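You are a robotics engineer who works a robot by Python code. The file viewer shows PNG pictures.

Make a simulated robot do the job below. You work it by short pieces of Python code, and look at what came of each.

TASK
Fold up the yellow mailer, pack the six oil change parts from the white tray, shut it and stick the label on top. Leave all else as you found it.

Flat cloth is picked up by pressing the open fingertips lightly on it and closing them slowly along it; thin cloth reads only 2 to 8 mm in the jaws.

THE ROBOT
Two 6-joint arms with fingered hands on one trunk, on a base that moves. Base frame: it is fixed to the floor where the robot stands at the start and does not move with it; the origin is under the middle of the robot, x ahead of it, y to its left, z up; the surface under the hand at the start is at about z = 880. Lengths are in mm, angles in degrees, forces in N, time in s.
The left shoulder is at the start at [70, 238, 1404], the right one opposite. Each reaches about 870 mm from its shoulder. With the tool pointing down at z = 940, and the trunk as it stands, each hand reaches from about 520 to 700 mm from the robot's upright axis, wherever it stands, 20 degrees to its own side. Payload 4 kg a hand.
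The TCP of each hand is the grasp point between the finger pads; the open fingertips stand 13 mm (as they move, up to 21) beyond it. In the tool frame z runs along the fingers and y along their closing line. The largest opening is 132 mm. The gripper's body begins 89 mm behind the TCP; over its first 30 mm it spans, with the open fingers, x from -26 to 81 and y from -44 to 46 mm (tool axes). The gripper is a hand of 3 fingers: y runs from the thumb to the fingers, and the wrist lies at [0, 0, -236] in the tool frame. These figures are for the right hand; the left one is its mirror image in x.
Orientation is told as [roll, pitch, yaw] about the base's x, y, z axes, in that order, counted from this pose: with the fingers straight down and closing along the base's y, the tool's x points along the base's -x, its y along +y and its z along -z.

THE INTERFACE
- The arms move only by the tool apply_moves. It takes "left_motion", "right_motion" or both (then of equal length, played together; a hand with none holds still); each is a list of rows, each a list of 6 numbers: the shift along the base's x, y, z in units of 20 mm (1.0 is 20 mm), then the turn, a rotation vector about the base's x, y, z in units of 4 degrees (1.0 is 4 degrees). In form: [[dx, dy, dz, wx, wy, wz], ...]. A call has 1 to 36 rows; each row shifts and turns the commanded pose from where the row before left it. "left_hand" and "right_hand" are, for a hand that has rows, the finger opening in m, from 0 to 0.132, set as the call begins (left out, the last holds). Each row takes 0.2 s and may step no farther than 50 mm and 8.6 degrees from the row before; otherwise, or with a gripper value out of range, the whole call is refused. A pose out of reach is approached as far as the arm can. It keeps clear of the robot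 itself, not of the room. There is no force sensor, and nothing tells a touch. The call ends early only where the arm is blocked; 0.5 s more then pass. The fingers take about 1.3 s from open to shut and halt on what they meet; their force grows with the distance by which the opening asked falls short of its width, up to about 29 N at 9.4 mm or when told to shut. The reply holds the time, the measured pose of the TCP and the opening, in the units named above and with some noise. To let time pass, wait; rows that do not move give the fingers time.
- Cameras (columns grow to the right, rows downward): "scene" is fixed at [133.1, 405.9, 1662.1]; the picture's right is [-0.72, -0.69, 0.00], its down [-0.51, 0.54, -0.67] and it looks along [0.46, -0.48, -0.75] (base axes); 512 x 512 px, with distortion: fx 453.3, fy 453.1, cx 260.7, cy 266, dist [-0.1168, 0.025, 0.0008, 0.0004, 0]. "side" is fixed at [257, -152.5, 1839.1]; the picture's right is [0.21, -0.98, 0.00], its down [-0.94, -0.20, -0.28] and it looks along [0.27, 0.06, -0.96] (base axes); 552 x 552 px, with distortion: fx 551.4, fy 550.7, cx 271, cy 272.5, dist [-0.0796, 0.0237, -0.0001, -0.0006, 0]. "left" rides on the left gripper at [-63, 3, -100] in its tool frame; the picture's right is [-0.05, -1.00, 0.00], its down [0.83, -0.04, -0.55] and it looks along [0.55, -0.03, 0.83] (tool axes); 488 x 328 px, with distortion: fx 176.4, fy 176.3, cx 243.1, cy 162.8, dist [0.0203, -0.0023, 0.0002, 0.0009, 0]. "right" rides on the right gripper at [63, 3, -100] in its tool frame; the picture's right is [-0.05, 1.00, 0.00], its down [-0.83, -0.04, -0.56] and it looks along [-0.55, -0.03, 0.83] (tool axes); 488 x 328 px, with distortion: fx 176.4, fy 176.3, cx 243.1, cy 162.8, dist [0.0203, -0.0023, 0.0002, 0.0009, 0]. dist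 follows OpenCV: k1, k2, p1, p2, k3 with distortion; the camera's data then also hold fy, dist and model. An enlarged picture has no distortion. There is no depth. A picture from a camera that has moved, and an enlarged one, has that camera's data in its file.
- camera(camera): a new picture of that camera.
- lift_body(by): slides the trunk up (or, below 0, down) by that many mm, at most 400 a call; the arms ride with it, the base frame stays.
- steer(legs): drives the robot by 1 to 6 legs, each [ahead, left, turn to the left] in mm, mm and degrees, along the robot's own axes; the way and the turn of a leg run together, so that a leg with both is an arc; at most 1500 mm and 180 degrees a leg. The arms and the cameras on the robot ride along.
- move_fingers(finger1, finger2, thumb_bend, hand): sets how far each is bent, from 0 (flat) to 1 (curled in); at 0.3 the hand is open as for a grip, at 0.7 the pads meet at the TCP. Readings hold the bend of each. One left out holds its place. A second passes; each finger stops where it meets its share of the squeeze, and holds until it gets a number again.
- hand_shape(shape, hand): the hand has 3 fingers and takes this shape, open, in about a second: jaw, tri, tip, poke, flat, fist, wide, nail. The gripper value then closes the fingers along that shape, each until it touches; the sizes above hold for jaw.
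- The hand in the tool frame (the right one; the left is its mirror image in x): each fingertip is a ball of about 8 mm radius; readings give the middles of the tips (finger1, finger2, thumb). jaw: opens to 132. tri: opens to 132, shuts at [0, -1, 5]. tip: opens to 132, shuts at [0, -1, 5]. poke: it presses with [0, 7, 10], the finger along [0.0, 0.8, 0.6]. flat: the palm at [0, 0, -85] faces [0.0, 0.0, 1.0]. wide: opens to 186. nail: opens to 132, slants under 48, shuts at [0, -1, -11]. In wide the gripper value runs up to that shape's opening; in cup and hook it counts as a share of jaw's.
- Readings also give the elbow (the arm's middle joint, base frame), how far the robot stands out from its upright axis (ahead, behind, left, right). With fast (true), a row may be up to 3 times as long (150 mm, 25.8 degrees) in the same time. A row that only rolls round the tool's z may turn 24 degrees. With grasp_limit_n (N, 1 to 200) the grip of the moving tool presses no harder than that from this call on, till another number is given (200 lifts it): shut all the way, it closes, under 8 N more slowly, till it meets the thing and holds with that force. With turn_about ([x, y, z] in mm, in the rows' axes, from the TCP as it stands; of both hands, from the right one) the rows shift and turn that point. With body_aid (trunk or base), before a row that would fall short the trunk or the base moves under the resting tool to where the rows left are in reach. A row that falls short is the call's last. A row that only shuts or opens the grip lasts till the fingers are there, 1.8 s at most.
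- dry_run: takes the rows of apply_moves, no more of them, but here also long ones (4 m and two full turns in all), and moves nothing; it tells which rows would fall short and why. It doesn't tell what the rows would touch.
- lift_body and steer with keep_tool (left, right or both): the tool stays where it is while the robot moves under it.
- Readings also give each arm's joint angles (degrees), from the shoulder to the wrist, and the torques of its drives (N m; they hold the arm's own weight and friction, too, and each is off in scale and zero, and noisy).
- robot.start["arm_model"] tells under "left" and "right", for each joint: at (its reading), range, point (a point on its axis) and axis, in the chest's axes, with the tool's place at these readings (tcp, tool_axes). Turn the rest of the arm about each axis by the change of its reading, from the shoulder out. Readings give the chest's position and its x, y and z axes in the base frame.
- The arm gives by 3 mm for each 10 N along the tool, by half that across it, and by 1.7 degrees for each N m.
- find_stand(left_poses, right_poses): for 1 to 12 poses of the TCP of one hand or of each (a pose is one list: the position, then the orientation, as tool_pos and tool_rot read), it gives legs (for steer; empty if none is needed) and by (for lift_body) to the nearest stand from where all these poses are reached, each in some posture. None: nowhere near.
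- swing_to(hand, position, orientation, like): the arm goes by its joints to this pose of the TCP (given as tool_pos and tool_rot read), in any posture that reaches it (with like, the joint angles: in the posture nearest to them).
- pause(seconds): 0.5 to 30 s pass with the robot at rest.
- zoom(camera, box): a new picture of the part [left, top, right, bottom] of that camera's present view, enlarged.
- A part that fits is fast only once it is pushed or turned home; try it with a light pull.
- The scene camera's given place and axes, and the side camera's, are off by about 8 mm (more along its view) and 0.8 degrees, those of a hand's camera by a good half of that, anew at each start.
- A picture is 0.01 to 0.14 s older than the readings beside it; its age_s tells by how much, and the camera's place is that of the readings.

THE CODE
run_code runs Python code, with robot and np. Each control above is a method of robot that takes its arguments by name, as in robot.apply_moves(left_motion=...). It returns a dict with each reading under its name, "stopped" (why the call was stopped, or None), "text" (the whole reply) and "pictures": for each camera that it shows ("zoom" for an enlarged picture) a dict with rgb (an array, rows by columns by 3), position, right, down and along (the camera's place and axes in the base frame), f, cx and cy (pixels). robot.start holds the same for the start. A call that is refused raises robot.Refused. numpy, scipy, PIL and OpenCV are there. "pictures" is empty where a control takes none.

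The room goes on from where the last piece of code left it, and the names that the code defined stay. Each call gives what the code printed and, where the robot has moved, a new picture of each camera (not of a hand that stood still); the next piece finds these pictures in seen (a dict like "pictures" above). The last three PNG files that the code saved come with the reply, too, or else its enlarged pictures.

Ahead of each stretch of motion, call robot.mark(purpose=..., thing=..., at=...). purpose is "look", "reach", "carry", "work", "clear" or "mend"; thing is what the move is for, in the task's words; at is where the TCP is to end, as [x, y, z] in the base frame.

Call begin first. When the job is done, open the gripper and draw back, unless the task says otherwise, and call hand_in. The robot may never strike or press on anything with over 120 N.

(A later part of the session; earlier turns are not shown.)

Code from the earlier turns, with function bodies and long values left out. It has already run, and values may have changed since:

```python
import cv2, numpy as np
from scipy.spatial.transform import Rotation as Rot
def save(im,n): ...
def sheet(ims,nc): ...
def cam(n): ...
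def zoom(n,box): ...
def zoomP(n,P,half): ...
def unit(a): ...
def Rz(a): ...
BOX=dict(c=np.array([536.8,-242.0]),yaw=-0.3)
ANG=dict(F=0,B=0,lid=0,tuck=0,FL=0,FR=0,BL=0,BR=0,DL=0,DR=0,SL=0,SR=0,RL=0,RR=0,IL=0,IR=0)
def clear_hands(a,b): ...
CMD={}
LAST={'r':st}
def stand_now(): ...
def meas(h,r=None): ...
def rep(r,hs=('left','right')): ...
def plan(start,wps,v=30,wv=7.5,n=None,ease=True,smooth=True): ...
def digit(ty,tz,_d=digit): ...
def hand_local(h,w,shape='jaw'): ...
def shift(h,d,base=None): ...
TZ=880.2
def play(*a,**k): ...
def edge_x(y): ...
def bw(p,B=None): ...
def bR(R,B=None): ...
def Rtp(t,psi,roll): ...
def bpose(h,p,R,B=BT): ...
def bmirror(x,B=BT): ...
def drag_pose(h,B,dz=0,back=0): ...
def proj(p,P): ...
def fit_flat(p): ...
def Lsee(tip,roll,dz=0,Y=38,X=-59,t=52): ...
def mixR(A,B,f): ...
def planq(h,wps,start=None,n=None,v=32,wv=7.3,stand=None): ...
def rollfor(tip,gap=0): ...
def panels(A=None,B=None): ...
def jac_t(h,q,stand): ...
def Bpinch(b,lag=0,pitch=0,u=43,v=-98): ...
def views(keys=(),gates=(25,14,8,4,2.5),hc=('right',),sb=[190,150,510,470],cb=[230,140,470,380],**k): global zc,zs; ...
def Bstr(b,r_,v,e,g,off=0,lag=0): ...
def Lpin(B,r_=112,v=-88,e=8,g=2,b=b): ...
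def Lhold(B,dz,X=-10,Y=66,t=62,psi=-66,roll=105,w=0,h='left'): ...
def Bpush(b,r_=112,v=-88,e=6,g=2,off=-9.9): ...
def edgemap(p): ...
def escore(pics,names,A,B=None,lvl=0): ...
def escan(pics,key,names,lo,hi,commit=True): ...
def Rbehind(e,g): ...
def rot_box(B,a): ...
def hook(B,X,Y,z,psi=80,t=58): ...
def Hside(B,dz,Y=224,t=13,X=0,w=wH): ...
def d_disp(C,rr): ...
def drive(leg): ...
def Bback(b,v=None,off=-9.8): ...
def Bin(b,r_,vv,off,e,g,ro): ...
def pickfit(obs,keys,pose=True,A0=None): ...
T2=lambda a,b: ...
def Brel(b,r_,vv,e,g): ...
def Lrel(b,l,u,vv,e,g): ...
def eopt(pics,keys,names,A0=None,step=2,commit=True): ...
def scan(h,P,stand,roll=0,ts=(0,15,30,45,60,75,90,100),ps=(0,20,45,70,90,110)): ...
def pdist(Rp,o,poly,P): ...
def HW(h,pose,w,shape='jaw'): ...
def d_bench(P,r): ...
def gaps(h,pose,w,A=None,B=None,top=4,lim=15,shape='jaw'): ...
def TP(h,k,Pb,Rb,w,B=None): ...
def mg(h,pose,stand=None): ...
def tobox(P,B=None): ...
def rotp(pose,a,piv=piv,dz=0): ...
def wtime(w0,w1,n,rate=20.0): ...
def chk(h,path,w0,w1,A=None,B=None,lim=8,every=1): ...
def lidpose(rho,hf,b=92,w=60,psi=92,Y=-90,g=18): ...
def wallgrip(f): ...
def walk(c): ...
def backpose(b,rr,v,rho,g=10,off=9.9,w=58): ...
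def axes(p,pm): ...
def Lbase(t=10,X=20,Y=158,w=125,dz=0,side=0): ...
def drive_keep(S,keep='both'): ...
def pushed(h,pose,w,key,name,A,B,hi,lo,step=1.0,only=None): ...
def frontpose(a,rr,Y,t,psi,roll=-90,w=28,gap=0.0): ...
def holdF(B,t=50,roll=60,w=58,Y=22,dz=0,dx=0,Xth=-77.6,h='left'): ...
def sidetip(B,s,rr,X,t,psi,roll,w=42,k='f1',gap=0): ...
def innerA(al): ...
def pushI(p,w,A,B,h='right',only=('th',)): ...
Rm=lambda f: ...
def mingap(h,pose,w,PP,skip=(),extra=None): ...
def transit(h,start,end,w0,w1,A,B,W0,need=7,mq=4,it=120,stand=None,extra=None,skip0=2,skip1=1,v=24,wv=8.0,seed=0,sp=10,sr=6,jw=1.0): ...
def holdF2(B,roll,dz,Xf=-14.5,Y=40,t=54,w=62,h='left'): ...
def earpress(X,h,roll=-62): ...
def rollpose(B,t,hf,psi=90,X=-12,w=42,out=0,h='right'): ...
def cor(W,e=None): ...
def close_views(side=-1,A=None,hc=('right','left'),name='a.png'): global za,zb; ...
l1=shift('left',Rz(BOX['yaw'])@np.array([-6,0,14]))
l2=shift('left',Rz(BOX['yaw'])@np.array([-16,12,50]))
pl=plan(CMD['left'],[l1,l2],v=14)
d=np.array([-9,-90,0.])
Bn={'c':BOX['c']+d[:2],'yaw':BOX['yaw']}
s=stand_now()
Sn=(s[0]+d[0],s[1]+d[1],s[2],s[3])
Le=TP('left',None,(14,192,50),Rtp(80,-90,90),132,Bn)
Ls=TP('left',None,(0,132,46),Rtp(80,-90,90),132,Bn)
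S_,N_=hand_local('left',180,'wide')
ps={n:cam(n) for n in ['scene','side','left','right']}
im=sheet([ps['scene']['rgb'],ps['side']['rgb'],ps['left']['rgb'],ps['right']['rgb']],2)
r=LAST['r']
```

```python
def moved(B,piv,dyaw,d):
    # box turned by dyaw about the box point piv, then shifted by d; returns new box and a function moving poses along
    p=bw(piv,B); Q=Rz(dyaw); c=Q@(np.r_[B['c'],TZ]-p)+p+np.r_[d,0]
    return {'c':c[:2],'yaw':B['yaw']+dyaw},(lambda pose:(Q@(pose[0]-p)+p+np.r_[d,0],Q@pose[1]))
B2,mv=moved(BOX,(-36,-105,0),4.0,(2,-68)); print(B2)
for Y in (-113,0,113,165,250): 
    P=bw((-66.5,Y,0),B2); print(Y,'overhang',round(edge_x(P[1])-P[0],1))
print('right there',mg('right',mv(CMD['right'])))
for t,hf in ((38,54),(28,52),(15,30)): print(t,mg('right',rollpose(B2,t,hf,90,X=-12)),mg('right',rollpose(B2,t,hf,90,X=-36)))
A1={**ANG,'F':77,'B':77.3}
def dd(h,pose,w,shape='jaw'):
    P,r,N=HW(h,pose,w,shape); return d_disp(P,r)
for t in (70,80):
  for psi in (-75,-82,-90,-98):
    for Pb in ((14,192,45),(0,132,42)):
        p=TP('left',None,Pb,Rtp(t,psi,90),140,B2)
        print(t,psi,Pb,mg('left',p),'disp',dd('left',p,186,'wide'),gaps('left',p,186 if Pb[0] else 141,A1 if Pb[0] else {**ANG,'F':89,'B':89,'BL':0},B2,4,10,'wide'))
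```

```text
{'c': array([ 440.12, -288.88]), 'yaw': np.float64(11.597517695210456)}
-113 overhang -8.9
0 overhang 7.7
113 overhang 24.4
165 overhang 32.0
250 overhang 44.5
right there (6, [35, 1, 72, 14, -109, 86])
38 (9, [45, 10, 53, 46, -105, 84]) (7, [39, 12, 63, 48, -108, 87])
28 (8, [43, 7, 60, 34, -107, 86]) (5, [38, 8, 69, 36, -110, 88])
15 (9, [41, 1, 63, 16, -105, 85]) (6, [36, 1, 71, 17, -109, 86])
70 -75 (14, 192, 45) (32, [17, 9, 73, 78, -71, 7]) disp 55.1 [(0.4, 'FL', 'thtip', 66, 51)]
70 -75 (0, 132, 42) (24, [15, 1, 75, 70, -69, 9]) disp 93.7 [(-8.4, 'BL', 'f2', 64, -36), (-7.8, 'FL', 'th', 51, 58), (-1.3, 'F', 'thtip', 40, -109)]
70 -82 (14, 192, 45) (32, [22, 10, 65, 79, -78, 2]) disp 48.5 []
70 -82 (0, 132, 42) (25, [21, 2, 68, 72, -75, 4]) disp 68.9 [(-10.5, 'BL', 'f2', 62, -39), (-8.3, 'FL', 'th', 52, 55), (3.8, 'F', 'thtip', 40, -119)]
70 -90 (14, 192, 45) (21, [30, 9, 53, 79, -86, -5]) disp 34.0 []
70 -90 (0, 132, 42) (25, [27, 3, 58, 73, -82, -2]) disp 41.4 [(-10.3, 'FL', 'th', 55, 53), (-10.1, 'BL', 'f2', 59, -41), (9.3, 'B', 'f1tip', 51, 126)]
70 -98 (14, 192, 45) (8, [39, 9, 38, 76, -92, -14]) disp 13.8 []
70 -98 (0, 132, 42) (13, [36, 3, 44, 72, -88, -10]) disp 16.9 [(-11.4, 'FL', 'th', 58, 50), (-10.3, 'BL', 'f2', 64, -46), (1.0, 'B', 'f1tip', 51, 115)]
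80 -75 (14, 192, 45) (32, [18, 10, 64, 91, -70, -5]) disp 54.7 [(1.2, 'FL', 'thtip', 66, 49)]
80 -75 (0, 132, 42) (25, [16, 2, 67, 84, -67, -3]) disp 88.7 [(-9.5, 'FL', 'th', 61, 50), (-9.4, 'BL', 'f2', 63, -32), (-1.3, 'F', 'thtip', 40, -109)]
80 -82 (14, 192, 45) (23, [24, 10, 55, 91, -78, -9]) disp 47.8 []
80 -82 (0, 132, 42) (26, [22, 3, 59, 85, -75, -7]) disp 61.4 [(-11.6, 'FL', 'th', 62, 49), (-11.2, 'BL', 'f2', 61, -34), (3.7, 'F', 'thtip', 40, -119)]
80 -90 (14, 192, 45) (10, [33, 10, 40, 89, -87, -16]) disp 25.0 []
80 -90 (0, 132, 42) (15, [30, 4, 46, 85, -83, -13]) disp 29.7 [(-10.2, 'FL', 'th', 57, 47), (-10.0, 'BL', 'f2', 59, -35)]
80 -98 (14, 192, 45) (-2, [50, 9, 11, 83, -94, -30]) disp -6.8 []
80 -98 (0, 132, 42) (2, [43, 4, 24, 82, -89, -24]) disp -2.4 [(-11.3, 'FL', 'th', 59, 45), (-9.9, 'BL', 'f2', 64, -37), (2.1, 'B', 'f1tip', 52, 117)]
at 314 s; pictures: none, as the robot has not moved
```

```python
print(len(pl),[np.round(tobox(p[0])).tolist() for p in pl])
A1={**ANG,'F':76,'B':77.3}
Epre=TP('left',None,(12,200,46),Rtp(72,-86,90),140,B2)
print('pre',mg('left',Epre),gaps('left',Epre,186,A1,B2,4,30,'wide'),gaps('left',Epre,62,A1,B2,4,30),dd('left',Epre,186,'wide'))
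for Y in (185,175,165,155,145,130,108):
  for X in (8,12,16):
    p=TP('left',None,(X,Y,42),Rtp(72,-86,90),140,B2)
    print(Y,X,gaps('left',p,186,A1,B2,4,12,'wide'))
```

```text
6 [[-54.0, 27.0, 31.0], [-58.0, 28.0, 41.0], [-62.0, 29.0, 51.0], [-65.0, 32.0, 61.0], [-67.0, 37.0, 71.0], [-68.0, 40.0, 76.0]]
pre (27, [26, 11, 58, 82, -82, -3]) [(24.3, 'FL', 'thtip', 94, 52), (29.7, 'bench', 'f2tip')] [(21.9, 'IL', 'f2tip', 12, -51), (24.3, 'RL', 'f2tip', 19, -51), (24.4, 'bench', 'f2tip'), (27.2, 'SL', 'f2tip', 88, -51)] 38.7
185 8 []
185 12 [(11.2, 'FL', 'thtip', 79, 48)]
185 16 [(9.3, 'FL', 'thtip', 79, 48)]
175 8 [(7.6, 'FL', 'thtip', 69, 49)]
175 12 [(4.2, 'FL', 'thtip', 69, 48)]
175 16 [(1.1, 'FL', 'thtip', 69, 48)]
165 8 [(4.1, 'FL', 'thtip', 66, 51), (8.5, 'BL', 'f1tip', 75, -63)]
165 12 [(0.6, 'FL', 'thtip', 66, 50), (10.8, 'BL', 'f1tip', 76, -64)]
165 16 [(-2.7, 'FL', 'thtip', 66, 49)]
155 8 [(1.0, 'FL', 'thtip', 63, 53), (4.2, 'BL', 'f1tip', 65, -63)]
155 12 [(-2.9, 'FL', 'thtip', 63, 52), (7.1, 'BL', 'f1tip', 67, -64)]
155 16 [(-6.4, 'FL', 'thtip', 63, 51), (10.4, 'BL', 'f1tip', 68, -65)]
145 8 [(-3.4, 'FL', 'th', 67, 56), (-0.1, 'BL', 'f2tip', 70, -43)]
145 12 [(-7.1, 'FL', 'th', 61, 54), (3.2, 'BL', 'f2tip', 71, -44)]
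145 16 [(-10.2, 'FL', 'th', 61, 53), (6.7, 'BL', 'f2tip', 73, -44)]
130 8 [(-8.4, 'FL', 'th', 52, 56), (-6.1, 'BL', 'f2', 66, -46)]
130 12 [(-10.8, 'FL', 'th', 52, 55), (-4.7, 'BL', 'f2', 68, -47)]
130 16 [(-11.5, 'FL', 'th', 46, 53), (-1.9, 'BL', 'f2', 69, -48)]
108 8 [(-10.6, 'BL', 'f2', 49, -47), (-10.1, 'FL', 'th', 36, 56), (6.2, 'F', 'thtip', 49, -112)]
108 12 [(-10.8, 'FL', 'th', 30, 55), (-8.8, 'BL', 'f2', 51, -47), (2.3, 'F', 'thtip', 48, -112)]
108 16 [(-11.5, 'FL', 'th', 24, 53), (-10.8, 'BL', 'f2', 55, -49), (-1.5, 'F', 'thtip', 48, -112)]
at 314 s; pictures: none, as the robot has not moved
```

```python
B1=dict(BOX)
Epre=TP('left',None,(7,192,44),Rtp(72,-86,90),140,B2)
# left path in the box's own frame (B1), mapped along with the moving box
R_a=bR(Rtp(60,-88,75),B1)
W=[(bw((-54,27,31),B1),pl[0][1]),(bw((-62,29,55),B1),pl[2][1]),(bw((-62,48,88),B1),pl[5][1]),(bw((-40,110,104),B1),R_a),(bw((-8,175,80),B1),bR(Rtp(68,-86,88),B1)),TP('left',None,(7,192,44),Rtp(72,-86,90),140,B1)]
p0=plan(CMD['left'],W,v=20,wv=6); n=len(p0); print(n)
k0=5; f=np.r_[np.zeros(k0),0.5-0.5*np.cos(np.linspace(0,np.pi,n-k0-1)[1:]),1,1][:n]
PL=[];PR=[]
for i in range(n):
    Bi,m_=moved(B1,(-36,-105,0),4.0*f[i],np.array([2,-68])*f[i])
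    PL.append(m_(p0[i])); PR.append(m_(CMD['right']))
    print(i,round(f[i],2),np.round(tobox(PL[-1][0],Bi)).astype(int),mg('left',PL[-1])[0],gaps('left',PL[-1],62 if i>1 else 50,{**A1,'F':76 if i>3 else 86},Bi,3,14),dd('left',PL[-1],62),clear_hands(('left',*PL[-1],62),('right',*PR[-1],42)))
play(PL,PR,dry=True)
```

```text
16
0 0.0 [-55  27  34] 11 [(-1.1, 'base', 'f2tip', -31, 39), (1.4, 'bench', 'f2tip'), (5.8, 'F', 'thtip', 43, -15)] 113.4 ('thtip-th', 71.3)
1 0.0 [-61  29  50] 10 [(10.6, 'F', 'thtip', 60, -16)] 127.2 ('f1tip-th', 70.0)
2 0.0 [-63  32  67] 10 [] 138.9 ('f1tip-th', 70.2)
3 0.0 [-63  42  83] 13 [] 147.7 ('f1tip-th', 79.8)
4 0.0 [-61  53  91] 13 [] 147.2 ('f1tip-th', 92.1)
5 0.03 [-57  68  97] 15 [] 140.5 ('f1tip-th', 107.6)
6 0.12 [-50  85 101] 18 [] 129.8 ('thtip-th', 123.5)
7 0.25 [-43 102 104] 21 [] 121.0 ('thtip-th', 138.2)
8 0.41 [-37 117 104] 23 [] 114.7 ('thtip-th', 152.2)
9 0.59 [-30 134 101] 26 [] 107.7 ('thtip-th', 167.2)
10 0.75 [-22 150  95] 28 [] 98.9 ('thtip-th', 182.4)
11 0.88 [-15 164  88] 30 [] 88.8 ('thtip-th', 195.6)
12 0.97 [ -8 175  80] 31 [] 78.1 ('thtip-th', 205.9)
13 1.0 [ -2 183  69] 32 [] 64.9 ('thtip-th', 213.6)
14 1.0 [  4 190  53] 32 [] 51.8 ('thtip-th', 220.4)
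15 1.0 [  7 192  44] 28 [] 47.4 ('thtip-th', 223.5)
in reach
at 314 s; pictures: scene, side
```

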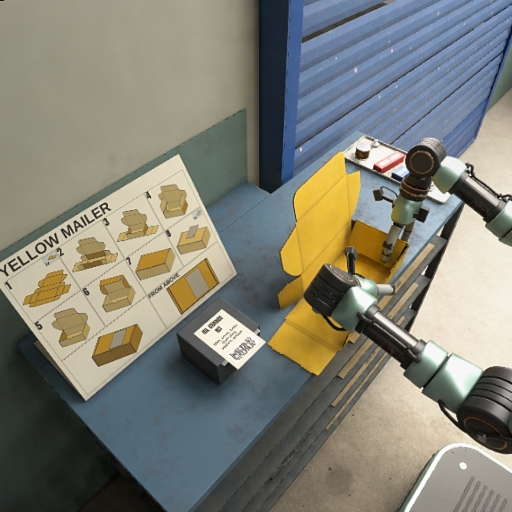

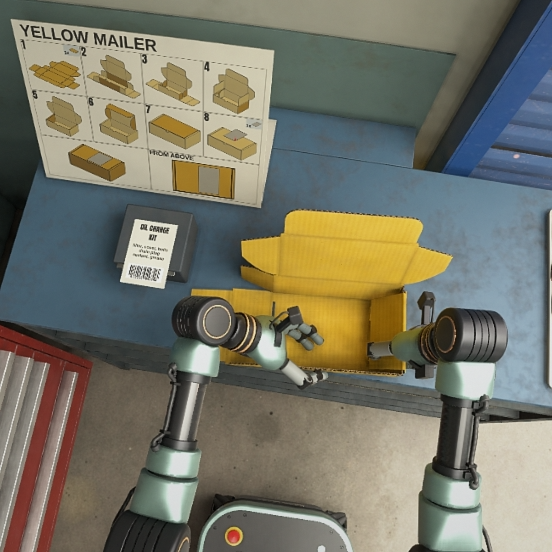

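```python
robot.mark(purpose='reach',thing='yellow mailer: both long walls at the left end',at=[float(x) for x in PL[-1][0]])
r=play(PL,PR)
BOX.update(B2); ANG.update(F=76)
```

```text
t 317.8 stopped None stand [-169.3 -241.1    3.6  -75.2]
left [407.4 -98.6 925. ] w 62.0 q [ 24  10  61  81 -82  -2]  err [-0.98  0.8   0.8 ] rot [-0.33  0.74 -0.37]
right [ 425.6 -385.4  922.4] w 38.3 q [  34    0   74   15 -109   87]  err [2.36 7.18 1.84] rot [ 0.63 -0.58  0.21]
at 318 s; pictures: scene, right, left, side
```

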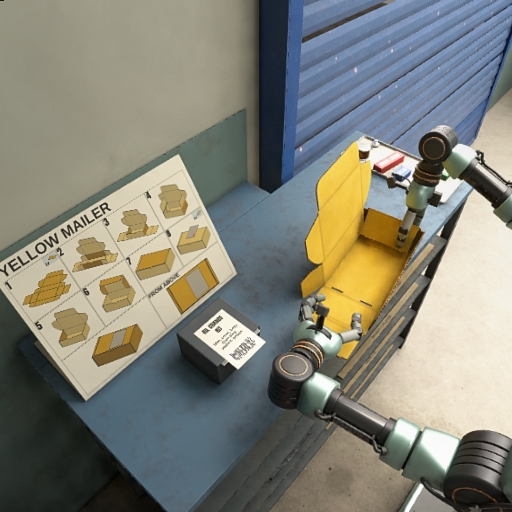

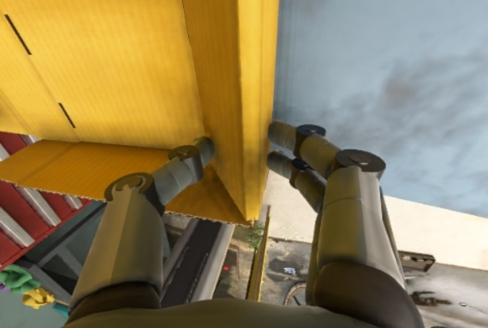

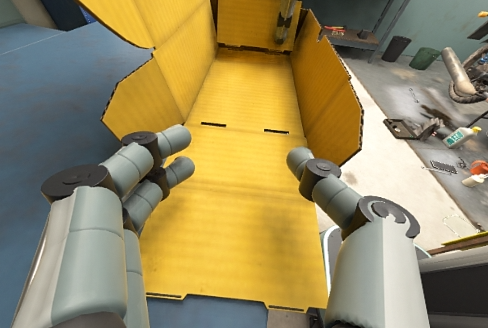

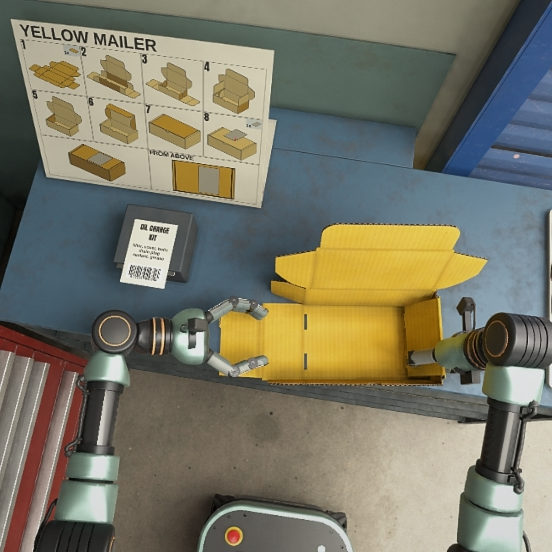

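```python
views(('F','B','BL','lid'),hc=('left',),sb=[200,180,520,460],cb=[250,120,470,380])
print(BOX,ANG)
```

```text
box [ 442.5  -283.94   11.5 ] {'F': (79.2, 119), 'B': (79.4, 4), 'BL': (-22.9, 68), 'lid': (-3.3, 9)} n 783 rms 0.92
{'c': array([ 442.5 , -283.94]), 'yaw': np.float64(11.497826506158843)} {'F': np.float64(79.21734387016272), 'B': np.float64(79.36628737739473), 'lid': np.float64(-3.310912446801838), 'tuck': 0, 'FL': 0, 'FR': 90, 'BL': np.float64(-22.941056847151458), 'BR': 90, 'DL': 0, 'DR': 0, 'SL': 0, 'SR': 88, 'RL': 0, 'RR': 60, 'IL': 0, 'IR': 80, 'pitch': 0, 'roll': 0, 'up': 0}
at 318 s; pictures: a.png
```

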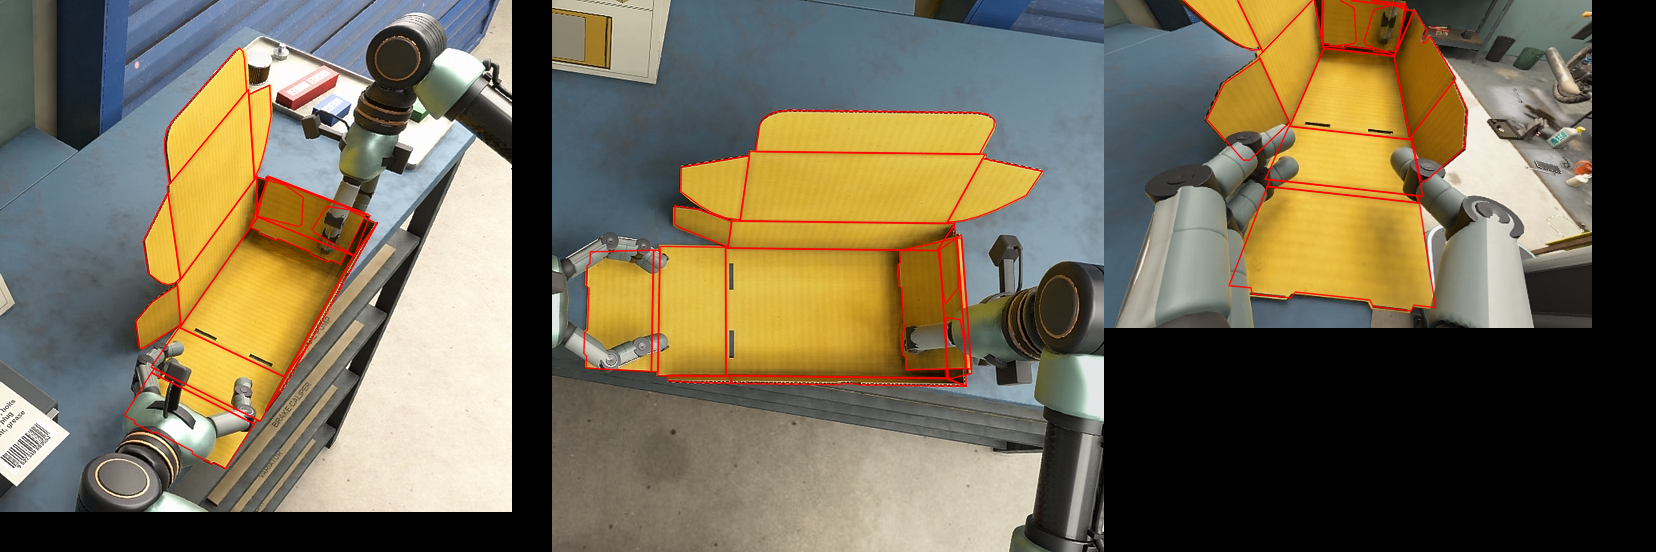

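```python
pm=meas('left'); print(np.round(tobox(pm[0]),1))
for w in (62,90,110,132,145,160,175,186): print(w,gaps('left',pm,w,ANG,BOX,3,30,'wide'))
```

```text
[  2.5 188.6  44.8]
62 [(20.2, 'IL', 'f2tip', 0, -41), (20.2, 'RL', 'f2tip', 7, -41), (21.1, 'SL', 'f2tip', 77, -41)]
90 [(15.1, 'FL', 'thtip', 69, 39), (20.0, 'IL', 'f2tip', 1, -55), (20.0, 'RL', 'f2tip', 8, -55)]
110 [(5.9, 'FL', 'thtip', 69, 41), (19.9, 'IL', 'f2tip', 2, -65), (20.0, 'RL', 'f2tip', 9, -65)]
132 [(-2.4, 'FL', 'thtip', 68, 43), (19.0, 'BL', 'f1tip', 69, -53), (22.2, 'bench', 'f2tip')]
145 [(0.9, 'FL', 'thtip', 72, 45), (18.2, 'BL', 'f1tip', 75, -55), (23.4, 'bench', 'f2tip')]
160 [(7.9, 'FL', 'thtip', 76, 48), (19.9, 'BL', 'f1tip', 82, -58), (24.7, 'bench', 'f2tip')]
175 [(15.8, 'FL', 'thtip', 80, 51), (23.8, 'BL', 'f1tip', 90, -61), (26.1, 'bench', 'f2tip')]
186 [(21.8, 'FL', 'thtip', 83, 54), (27.1, 'bench', 'f2tip'), (27.8, 'BL', 'f1tip', 95, -63)]
at 318 s; pictures: none, as the robot has not moved
```

```python
E1=TP('left',None,(8,196,43),Rtp(72,-86,90),140,BOX)
print([gaps('left',E1,w,ANG,BOX,1,30,'wide') for w in (120,132,145,160)])
robot.mark(purpose='reach',thing='yellow mailer: both long walls at the left end',at=[float(x) for x in E1[0]])
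r=play(plan(CMD['left'],[E1],n=2),None,lw=110,quiet=True)
r=robot.hand_shape(shape='wide',hand='left'); rep(r,('left',)); print(r['left_fingertips'],r['left_bend'])
```

```text
[[(10.0, 'FL', 'thtip', 75, 38)], [(6.1, 'FL', 'thtip', 75, 39)], [(7.5, 'FL', 'thtip', 79, 41)], [(12.2, 'FL', 'thtip', 83, 44)]]
t 319.9 stopped None stand [-169.3 -241.1    3.6  -75.2]
left [409.2 -89.7 923. ] w 184.6 q [ 25  11  59  82 -83  -2]  err [-2.07  0.58 -0.2 ] rot [-0.06  0.89 -0.26]
[[-11.5, 101.1, -10.6], [11.3, 101.0, -11.7], [-0.1, -100.0, -14.1]] [0.04, 0.03, 0.0]
at 320 s; pictures: scene, left, side
```

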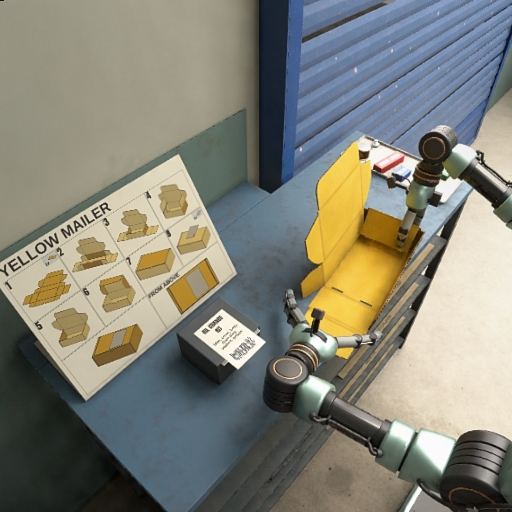

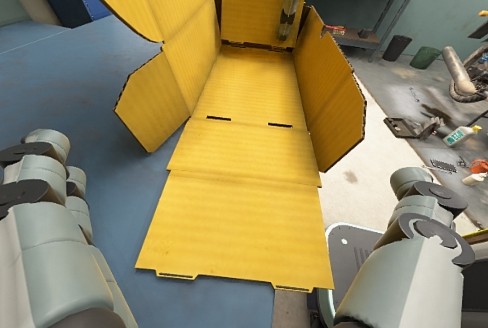

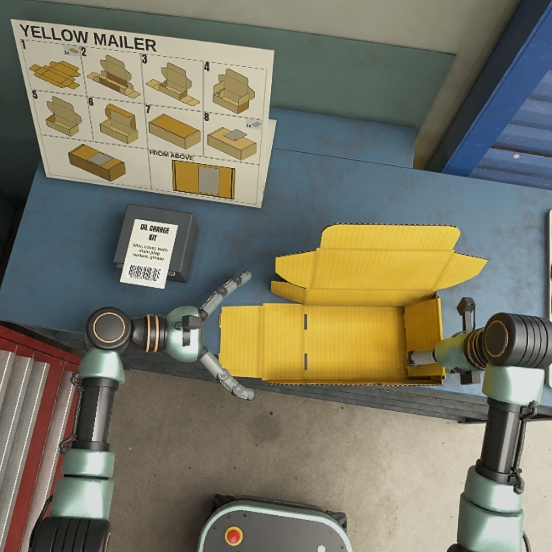

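```python
def pushed2(h,pose,w,key,name,A,B,hi,lo,step=1.0,only=None,shape='wide'):
    P,r,N=HW(h,pose,w,shape); s=np.sign(lo-hi)*step
    if only: m=np.array([any(n.startswith(o) for o in only) for n in N]); P,r,N=P[m],r[m],N[m]
    last=None
    for a in np.arange(hi,lo,s):
        Rp,o,poly=panels({**A,key:a},B)[name]; d,L=pdist(Rp,o,poly,P); d=d-r-1.25; i=d.argmin()
        if d[i]<=0: return round(float(a),1),str(N[i]),int(L[i,0]),int(L[i,1])
    return None
eL=np.array([1.6,-0.6,0.])
WP=[(10,176,42),(9,162,42),(0,150,42),(-6,136,42),(-3,118,42),(0,104,42)]
path=plan(CMD['left'],[TP('left',None,p,Rtp(72,-86-4*min(1,i/3),90),140,BOX) for i,p in enumerate(WP)],v=11)
for p in path:
    print(np.round(tobox(p[0])).astype(int),mg('left',p)[0],'BL',pushed2('left',p,185,'BL','BL',ANG,BOX,60,-24,only=('f',)),'FL',pushed2('left',p,185,'FL','FL',ANG,BOX,60,-1,only=('th',)),[g for g in gaps('left',p,185,ANG,BOX,5,12,'wide')],dd('left',p,185,'wide'))
A90={**ANG,'F':89,'B':89}
p=path[-1]
print('closed',pushed2('left',p,140,'BL','BL',A90,BOX,60,-24,only=('f',)),pushed2('left',p,140,'FL','FL',A90,BOX,60,-24,only=('th',)),gaps('left',p,140,{**A90,'BL':35,'FL':35},BOX,6,25,'wide'))
```

```text
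[  9 191  43] 26 BL None FL None [] 40.8
[ 10 182  42] 25 BL None FL None [(11.3, 'FL', 'thtip', 75, 48)] 41.7
[ 10 172  42] 25 BL None FL None [(7.0, 'FL', 'thtip', 66, 48)] 40.5
[  9 162  42] 23 BL None FL None [(5.0, 'FL', 'thtip', 65, 50), (5.7, 'BL', 'f1tip', 71, -62)] 39.8
[  4 154  42] 24 BL (-21.0, 'f2tip', 69, -39) FL None [(-1.4, 'BL', 'f2tip', 69, -39), (7.4, 'FL', 'th', 74, 55)] 40.7
[ -2 146  42] 25 BL (-11.0, 'f2tip', 69, -42) FL None [(-6.9, 'BL', 'f2tip', 58, -38), (7.6, 'FL', 'th', 73, 57)] 41.6
[ -6 137  42] 25 BL (0.0, 'f2', 69, -44) FL None [(-8.3, 'BL', 'f2tip', 52, -39), (6.0, 'FL', 'th', 71, 58)] 40.8
[ -6 128  42] 24 BL (6.0, 'f2', 65, -45) FL None [(-8.7, 'BL', 'f1tip', 35, -62), (1.4, 'FL', 'th', 68, 59)] 39.2
[ -3 118  42] 23 BL (13.0, 'f2', 67, -48) FL (8.0, 'th', 64, 60) [(-8.6, 'BL', 'f2', 47, -43), (-4.2, 'FL', 'th', 58, 59)] 36.9
[ -1 109  42] 22 BL (19.0, 'f2', 70, -49) FL (18.0, 'th', 67, 61) [(-9.3, 'BL', 'f1', 30, -66), (-8.7, 'FL', 'th', 49, 59), (11.3, 'DL', 'f1', 35, 1)] 36.2
[  0 104  42] 21 BL (22.0, 'f2', 65, -49) FL (23.0, 'th', 62, 61) [(-10.0, 'BL', 'f2', 38, -45), (-9.9, 'FL', 'th', 44, 58), (9.1, 'DL', 'f1', 37, 0)] 36.1
closed (60.0, 'f1tip', -5, -56) (60.0, 'thtip', -9, 42) [(-1.3, 'B', 'f1tip', 56, 113), (-1.3, 'BL', 'f1tip', -2, -56), (-0.1, 'F', 'thtip', 42, -109), (-0.0, 'FL', 'thtip', -6, 42), (6.0, 'DL', 'f1', 18, 9), (7.8, 'lid', 'f1tip', -14, 105)]
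at 320 s; pictures: none, as the robot has not moved
```

```python
WP=[(10,176,40),(9,162,39),(0,150,39),(-6,136,39),(-3,118,39),(0,103,39)]
W=cor([TP('left',None,p,Rtp(72,-86-4*min(1,i/3),90),140,BOX) for i,p in enumerate(WP)],eL)
path=plan(CMD['left'],W,v=11)
robot.mark(purpose='reach',thing='yellow mailer: both long walls at the left end',at=[float(x) for x in path[-1][0]])
r=play(path,None)
print(r['left_fingertips'],r['right_fingertips'])
ANG.update(BL=20,FL=15)
views(('F','B','BL','FL'),hc=('left',),sb=[200,180,520,460],cb=[250,120,470,380])
```

```text
t 322.8 stopped None stand [-169.3 -241.1    3.6  -75.6]
left [ 422.4 -183.1  918.9] w 185.0 q [ 30   0  53  73 -81  -4]  err [-1.17  0.51 -0.3 ] rot [-0.06  0.75 -0.18]
right [ 425.7 -387.8  923. ] w 37.4 q [  34    0   74   14 -109   87]  err [2.46 4.78 2.44] rot [ 0.41 -0.53  0.1 ]
[[-11.9, 101.8, -12.1], [11.8, 100.2, -11.4], [0.0, -102.0, -15.8]] [[12.3, 28.0, 5.3], [-12.0, 28.1, 4.7], [-0.4, -23.0, 6.9]]
box [ 442.37 -287.75   11.42] {'F': (79.7, 113), 'B': (79.4, 3), 'BL': (-41.3, 4), 'FL': (-141.4, 36)} n 657 rms 0.89
at 323 s; pictures: scene, left, side, a.png
```

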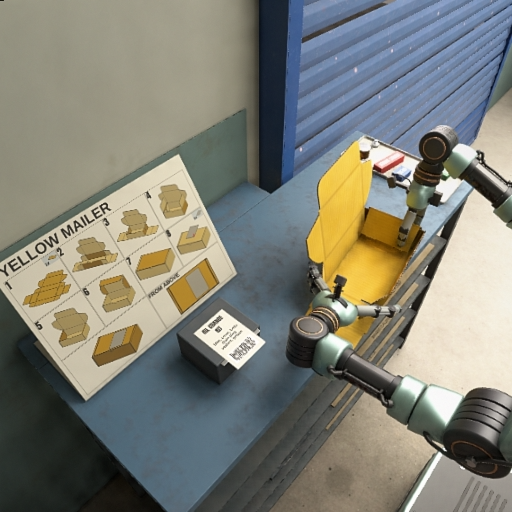

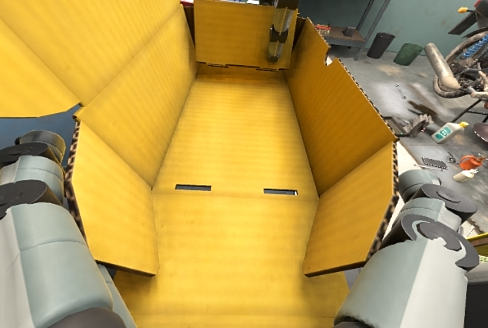

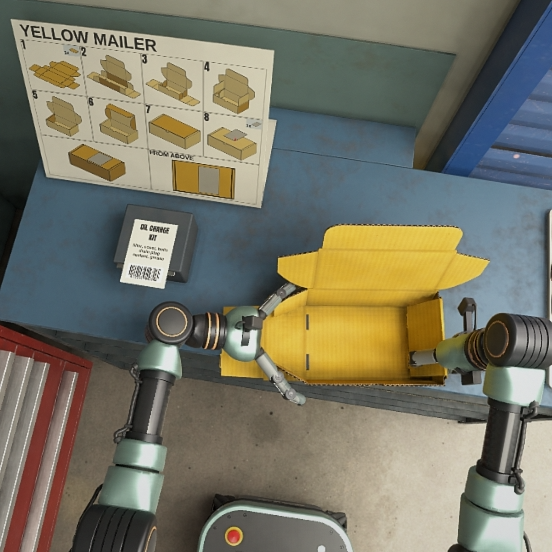

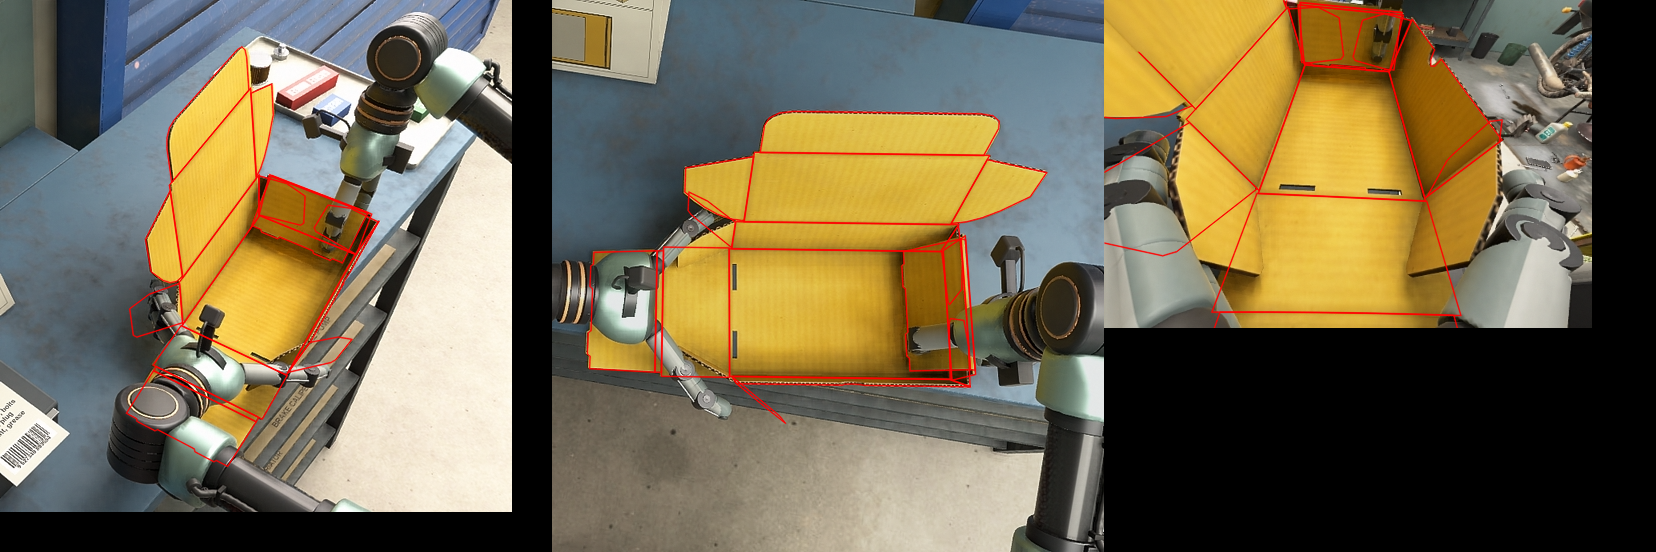

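```python
ANG.update(BL=25,FL=25)
pm=meas('right')
for ty in (23,40,44,47,50):
    D=28+ty; p=(pm[0]+pm[1]@np.array([0,(28-ty)/2,0]),pm[1]); print(ty,pushI(p,D-17,ANG,BOX)[:3],np.round(tobox(pm[0]+pm[1]@np.array([0,-ty,5])),1))
for k,t in zip(('f1','f2','th'),LAST['r']['right_fingertips']): print(k,np.round(tobox(pm[0]+pm[1]@np.array(t)),1))
pm=meas('left')
for k,t in zip(('f1','f2','th'),([-12,78.5,3],[12,78.5,3],[0,-78.5,3])): print(k,np.round(tobox(pm[0]+pm[1]@np.array(t)),1))
# hand / lid clearance once the back wall stands upright
print(gaps('right',meas('right'),40,{**ANG,'B':90,'F':90},BOX,6,25))
```

```text
23 (np.float64(141.0), 'thtip', 43) [-36.3 -71.2  43.2]
40 (np.float64(125.0), 'thtip', 57) [-36.4 -54.7  47.1]
44 (np.float64(122.0), 'thtip', 60) [-36.4 -50.8  48.1]
47 (np.float64(120.0), 'thtip', 63) [-36.4 -47.9  48.7]
50 (np.float64(119.0), 'thtip', 65) [-36.5 -45.   49.4]
f1 [ -23.6 -120.7   31.3]
f2 [ -47.9 -121.1   31.6]
th [-36.6 -70.8  41.4]
f1 [79.8 99.8 48.2]
f2 [ 79.5 107.3  25.3]
th [-77.4 103.8  38.8]
[(-2.7, 'SR', 'f1tip', 30, -23), (0.8, 'FR', 'f1tip', 42, -30), (3.1, 'IR', 'thtip', 51, -36), (11.6, 'F', 'f2tip', 30, 121), (20.7, 'BR', 'f1tip', 90, 30), (20.9, 'RR', 'f1', -31, -24)]
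at 323 s; pictures: none, as the robot has not moved
```

```python
robot.mark(purpose='mend',thing='yellow mailer: stand the long walls upright under the stalled inner wall',at=[float(x) for x in CMD['left'][0]])
r=robot.move_fingers(thumb_bend=0.49,hand='right'); LAST['r']=r; print(r['right_fingertips'],r['right_bend'])
r=robot.move_fingers(finger1=0.28,finger2=0.28,thumb_bend=0.265,hand='left'); rep(r); print(r['left_fingertips'],r['left_bend'],r['right_fingertips'])
ANG.update(F=87,B=87,BL=35,FL=35,RR=55,IR=68)
views(('F','B'),hc=('left',),sb=[200,180,520,460],cb=[250,120,470,380])
```

```text
[[11.9, 30.3, 4.7], [-11.8, 30.6, 5.8], [-0.2, -70.5, 0.1]] [0.57, 0.57, 0.43]
t 325.1 stopped None stand [-169.3 -241.1    3.6  -75.4]
left [ 424.6 -184.1  919.1] w 141.5 q [ 29   0  54  73 -81  -4]  err [ 1.03 -0.49 -0.1 ] rot [-0.04  0.66  0.21]
right [ 424.  -387.3  918.7] w 85.2 q [  34    0   74   14 -109   86]  err [ 0.76  5.28 -1.86] rot [ 0.26 -0.25  0.1 ]
[[-12.1, 64.7, 7.9], [12.1, 88.9, -2.6], [0.4, -91.0, -4.5]] [0.35, 0.16, 0.14] [[11.9, 30.3, 4.7], [-11.8, 30.6, 5.8], [-0.2, -70.5, 0.1]]
box [ 437.81 -291.14   13.98] {'F': (87.0, 66), 'B': (91.7, 0)} n 616 rms 1.02
at 325 s; pictures: scene, right, left, side, a.png
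```

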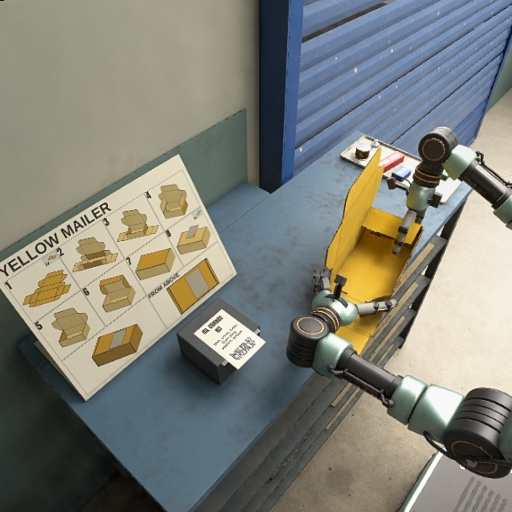

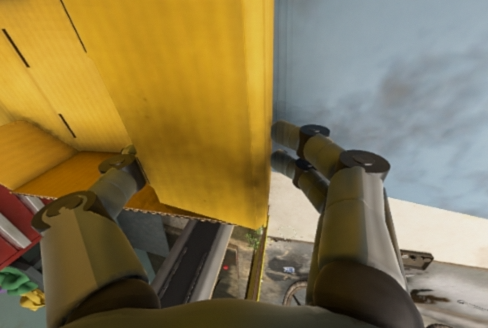

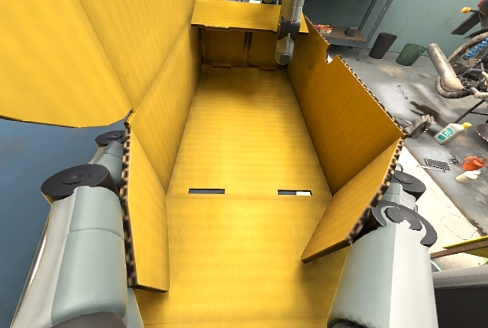

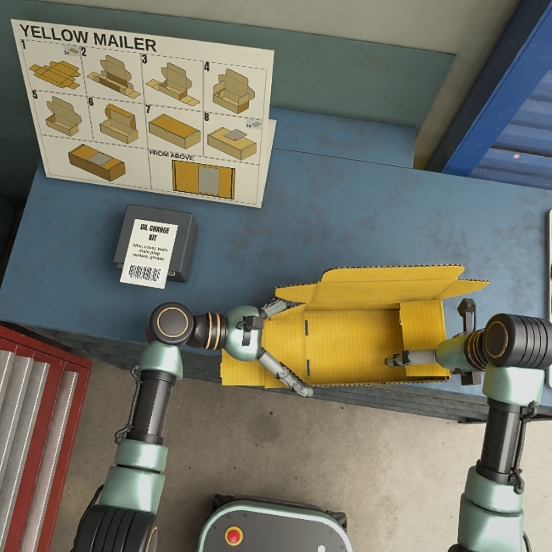

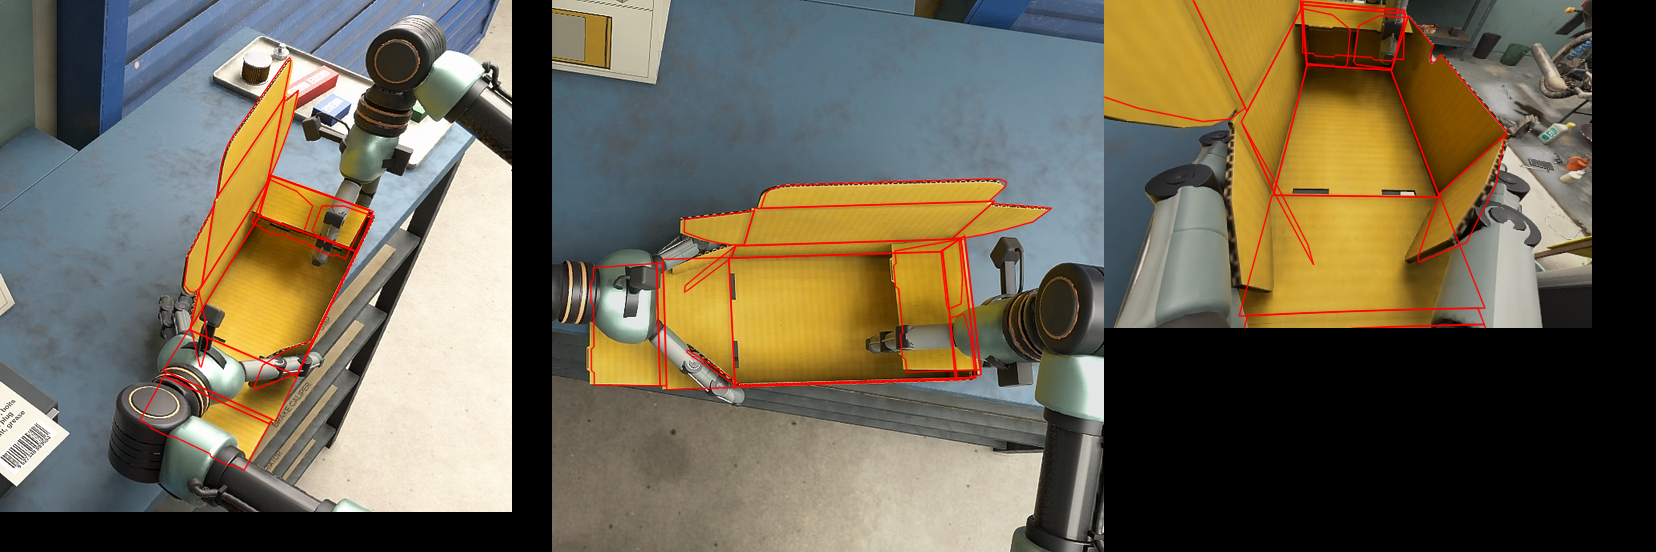

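```python
r=robot.camera(camera='side'); print(r['text'][:1500])
za=zoomP('side',bw((0,-75,60),BOX),70); zb=zoomP('scene',bw((-10,-70,60),BOX),50)
zl=zoom('left',[180,0,330,100]); zr=zoom('right',[60,80,300,240])
save(sheet([za['rgb'],zb['rgb'],zl['rgb'],zr['rgb']],2),'a.png')
```

```text
taken
at 325 s; pictures: a.png
```

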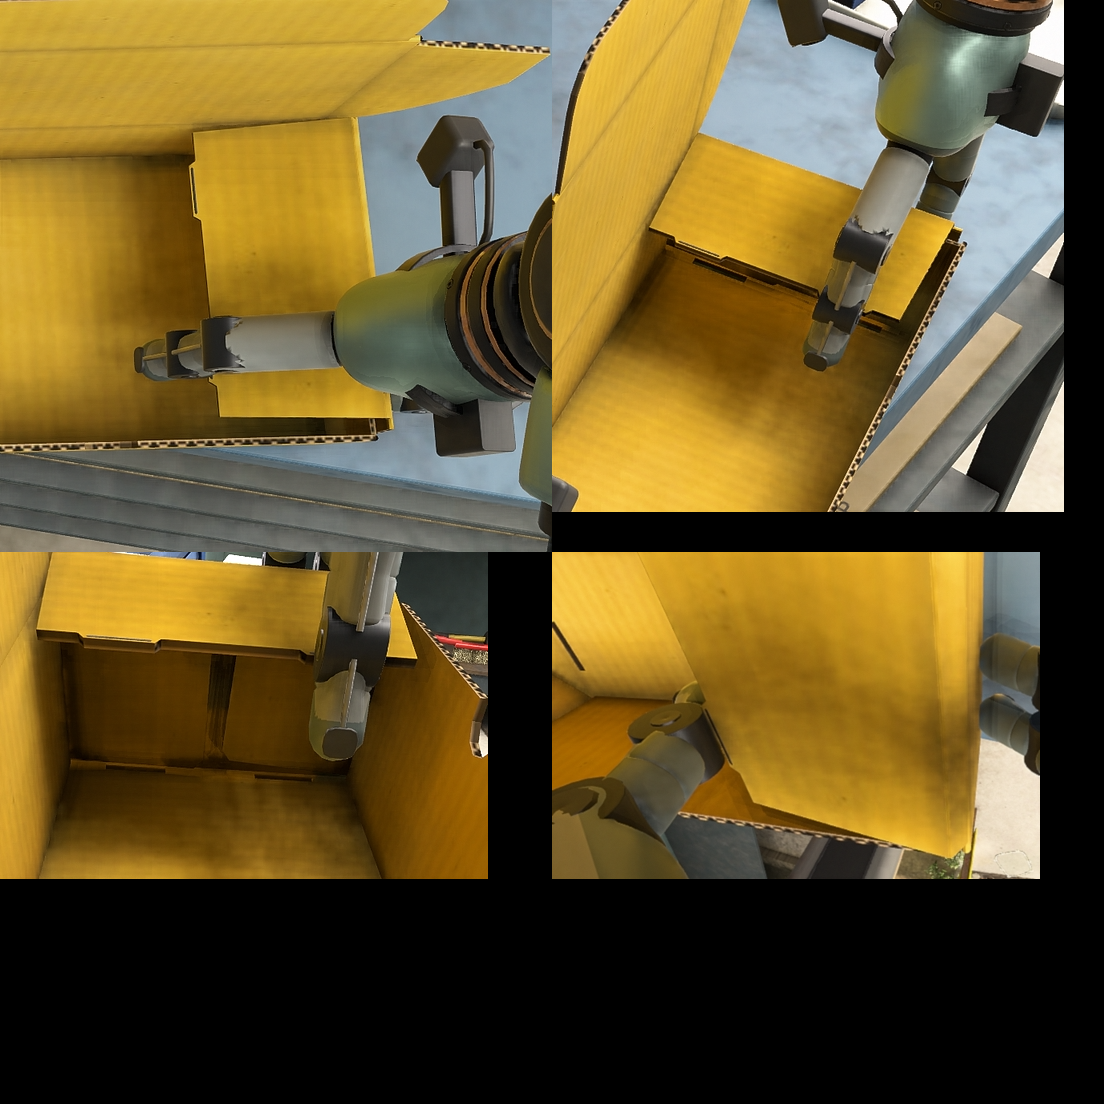

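```python
ANG.update(B=91.5,F=87,BL=20,FL=35)
pm=meas('right'); TT=LAST['r']['right_fingertips']
for k,t in zip(('f1','f2','th'),TT): print(k,np.round(tobox(pm[0]+pm[1]@np.array(t)),1))
Rb=Rz(-BOX['yaw'])@pm[1]; print('tool axes in box',np.round(Rb,2))
# asymmetric hand: fingers at jaw w=42, thumb anywhere
def HWa(h,pose,wf,wt):
    P1,r1,N1=HW(h,pose,wf,'wide'); P2,r2,N2=HW(h,pose,wt,'wide')
    m=np.array([n.startswith('th') for n in N1]); P=P1.copy(); P[m]=P2[m]; return P,r1,N1
def alphaI(P,r_,N,sfx='R',B=None,lo=40):
    m=np.array([n.startswith('th') for n in N])
    for al in np.arange(180,lo,-1.):
        a=innerA(al); A_={**ANG,'S'+sfx:90,'R'+sfx:a['RR'],'I'+sfx:a['IR']}
        Rp,o,poly=panels(A_,B or BOX)['I'+sfx]; d,L=pdist(Rp,o,poly,P[m]); d=d-r_[m]-1.25; i=d.argmin()
        if d[i]<=0: return al,str(N[m][i]),int(L[i,0])
for t,hf in ((13,31),(30,28.5),(45,26),(50,25.5),(55,25)):
    p=rollpose(BOX,t,hf,90,X=-36); print('t',t,mg('right',p),[g for g in gaps('right',p,42,{**ANG,'RR':40,'IR':32},BOX,6,9) if not g[2].startswith('th')])
    print('   ',[(wt,alphaI(*HWa('right',p,42,wt))) for wt in (186,150,132,110,80,60,42,20,0)])
```

```text
f1 [ -25.8 -118.9   27.1]
f2 [ -49.5 -118.    25.8]
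th [-34.2 -21.4  54.5]
tool axes in box [[ 1.   -0.04  0.01]
 [-0.04 -0.97  0.23]
 [ 0.01 -0.23 -0.97]]
t 13 (6, [36, 0, 71, 14, -109, 84]) [(-1.0, 'SR', 'f1tip', 30, -23), (2.5, 'FR', 'f1tip', 43, -27)]
    [(186, (np.float64(60.0), 'th', 80)), (150, (np.float64(79.0), 'th', 77)), (132, (np.float64(97.0), 'thtip', 78)), (110, (np.float64(110.0), 'thtip', 77)), (80, (np.float64(120.0), 'thtip', 63)), (60, (np.float64(127.0), 'thtip', 55)), (42, (np.float64(135.0), 'thtip', 48)), (20, (np.float64(147.0), 'thtip', 40)), (0, (np.float64(161.0), 'thtip', 35))]
t 30 (8, [39, 8, 62, 37, -107, 83]) [(-0.9, 'SR', 'f2tip', 27, -48), (2.6, 'FR', 'f2tip', 19, -26)]
    [(186, (np.float64(50.0), 'th', 79)), (150, (np.float64(78.0), 'thtip', 77)), (132, (np.float64(92.0), 'thtip', 74)), (110, (np.float64(98.0), 'thtip', 64)), (80, (np.float64(107.0), 'thtip', 51)), (60, (np.float64(116.0), 'thtip', 43)), (42, (np.float64(127.0), 'thtip', 36)), (20, (np.float64(145.0), 'thtip', 29)), (0, (np.float64(164.0), 'thtip', 25))]
t 45 (10, [43, 13, 47, 53, -104, 77]) [(-0.8, 'SR', 'f2tip', 25, -48), (2.6, 'FR', 'f2tip', 19, -23)]
    [(186, None), (150, (np.float64(68.0), 'thtip', 69)), (132, (np.float64(76.0), 'thtip', 63)), (110, (np.float64(82.0), 'thtip', 52)), (80, (np.float64(94.0), 'thtip', 39)), (60, (np.float64(107.0), 'thtip', 30)), (42, (np.float64(123.0), 'thtip', 23)), (20, (np.float64(150.0), 'thtip', 17)), (0, (np.float64(178.0), 'thtip', 16))]
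t 50 (10, [46, 14, 40, 57, -104, 73]) [(-0.8, 'SR', 'f1tip', 24, -23), (2.5, 'FR', 'f1tip', 43, -21)]
    [(186, None), (150, (np.float64(62.0), 'thtip', 66)), (132, (np.float64(70.0), 'thtip', 59)), (110, (np.float64(76.0), 'thtip', 48)), (80, (np.float64(88.0), 'thtip', 35)), (60, (np.float64(102.0), 'thtip', 26)), (42, (np.float64(122.0), 'thtip', 19)), (20, (np.float64(156.0), 'thtip', 13)), (0, (np.float64(180.0), 'thtip', -1))]
t 55 (4, [50, 15, 29, 60, -103, 68]) [(-0.8, 'SR', 'f2tip', 24, -48), (2.6, 'FR', 'f2tip', 19, -22)]
    [(186, None), (150, (np.float64(55.0), 'thtip', 63)), (132, (np.float64(63.0), 'thtip', 56)), (110, (np.float64(69.0), 'thtip', 45)), (80, (np.float64(82.0), 'thtip', 31)), (60, (np.float64(98.0), 'thtip', 22)), (42, (np.float64(121.0), 'thtip', 14)), (20, (np.float64(169.0), 'thtip', 7)), (0, (np.float64(180.0), 'thtip', -2))]
at 325 s; pictures: none, as the robot has not moved
```

```python
def turn_about(pose,loc,axis,ang,d=(0,0,0)):
    P=pose[0]+pose[1]@np.array(loc,float); Q=Rot.from_rotvec(np.radians(ang)*unit(np.array(axis,float))).as_matrix()
    return (P+np.array(d,float)+Q@(pose[0]-P),Q@pose[1])
ax=bR(np.eye(3),BOX)[:,0]
R13=CMD['right']
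path=[turn_about(R13,(0,30,5),ax,a,(0,0,-3.5*a/37)) for a in (3,9,16,23,29,34,37)]
print([mg('right',p)[0] for p in path], np.round(Rz(-BOX['yaw'])@path[-1][1][:,2],2), [round(mingap('right',p,42,{}),1) for p in path])
robot.mark(purpose='mend',thing='yellow mailer: get the thumb on top of the right inner wall',at=[float(x) for x in path[-1][0]])
r=robot.move_fingers(thumb_bend=0.05,hand='right'); LAST['r']=r; print(r['right_fingertips'],r['right_bend'],r['left_fingertips'],r['left_bend'])
r=play(None,path); print(r['right_fingertips'],r['right_bend'],r['left_fingertips'],r['left_bend'])
ANG.update(RR=42,IR=30)
close_views(-1)
```

```text
[6, 7, 8, 9, 10, 11, 11] [ 0.01  0.77 -0.64] [np.float64(20.0), np.float64(19.4), np.float64(18.7), np.float64(18.0), np.float64(17.4), np.float64(16.2), np.float64(14.7)]
[[12.2, 30.4, 5.3], [-11.7, 31.9, 4.8], [-0.1, -87.2, -3.7]] [0.56, 0.56, 0.33] [[-12.5, 60.6, 9.9], [12.1, 88.9, -2.6], [0.4, -91.0, -4.5]] [0.37, 0.16, 0.12]
t 328.3 stopped None stand [-169.3 -241.1    3.6  -75.6]
left [ 423.1 -184.5  918.8] w 138.0 q [ 29   0  54  73 -81  -4]  err [-0.47 -0.89 -0.4 ] rot [-0.15  0.66  0.01]
right [ 427.7 -402.7  929.5] w 112.6 q [  42   15   46   60 -104   78]  err [ 1.41  2.15 -2.12] rot [ 0.48 -0.24 -0.29]
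[[11.2, 29.3, 4.3], [-12.4, 30.7, 4.9], [0.1, -97.5, -9.8]] [0.57, 0.56, 0.22] [[-12.5, 60.6, 9.9], [12.1, 88.9, -2.6], [0.4, -91.0, -4.5]] [0.37, 0.16, 0.12]
at 328 s; pictures: scene, right, side, a.png
```

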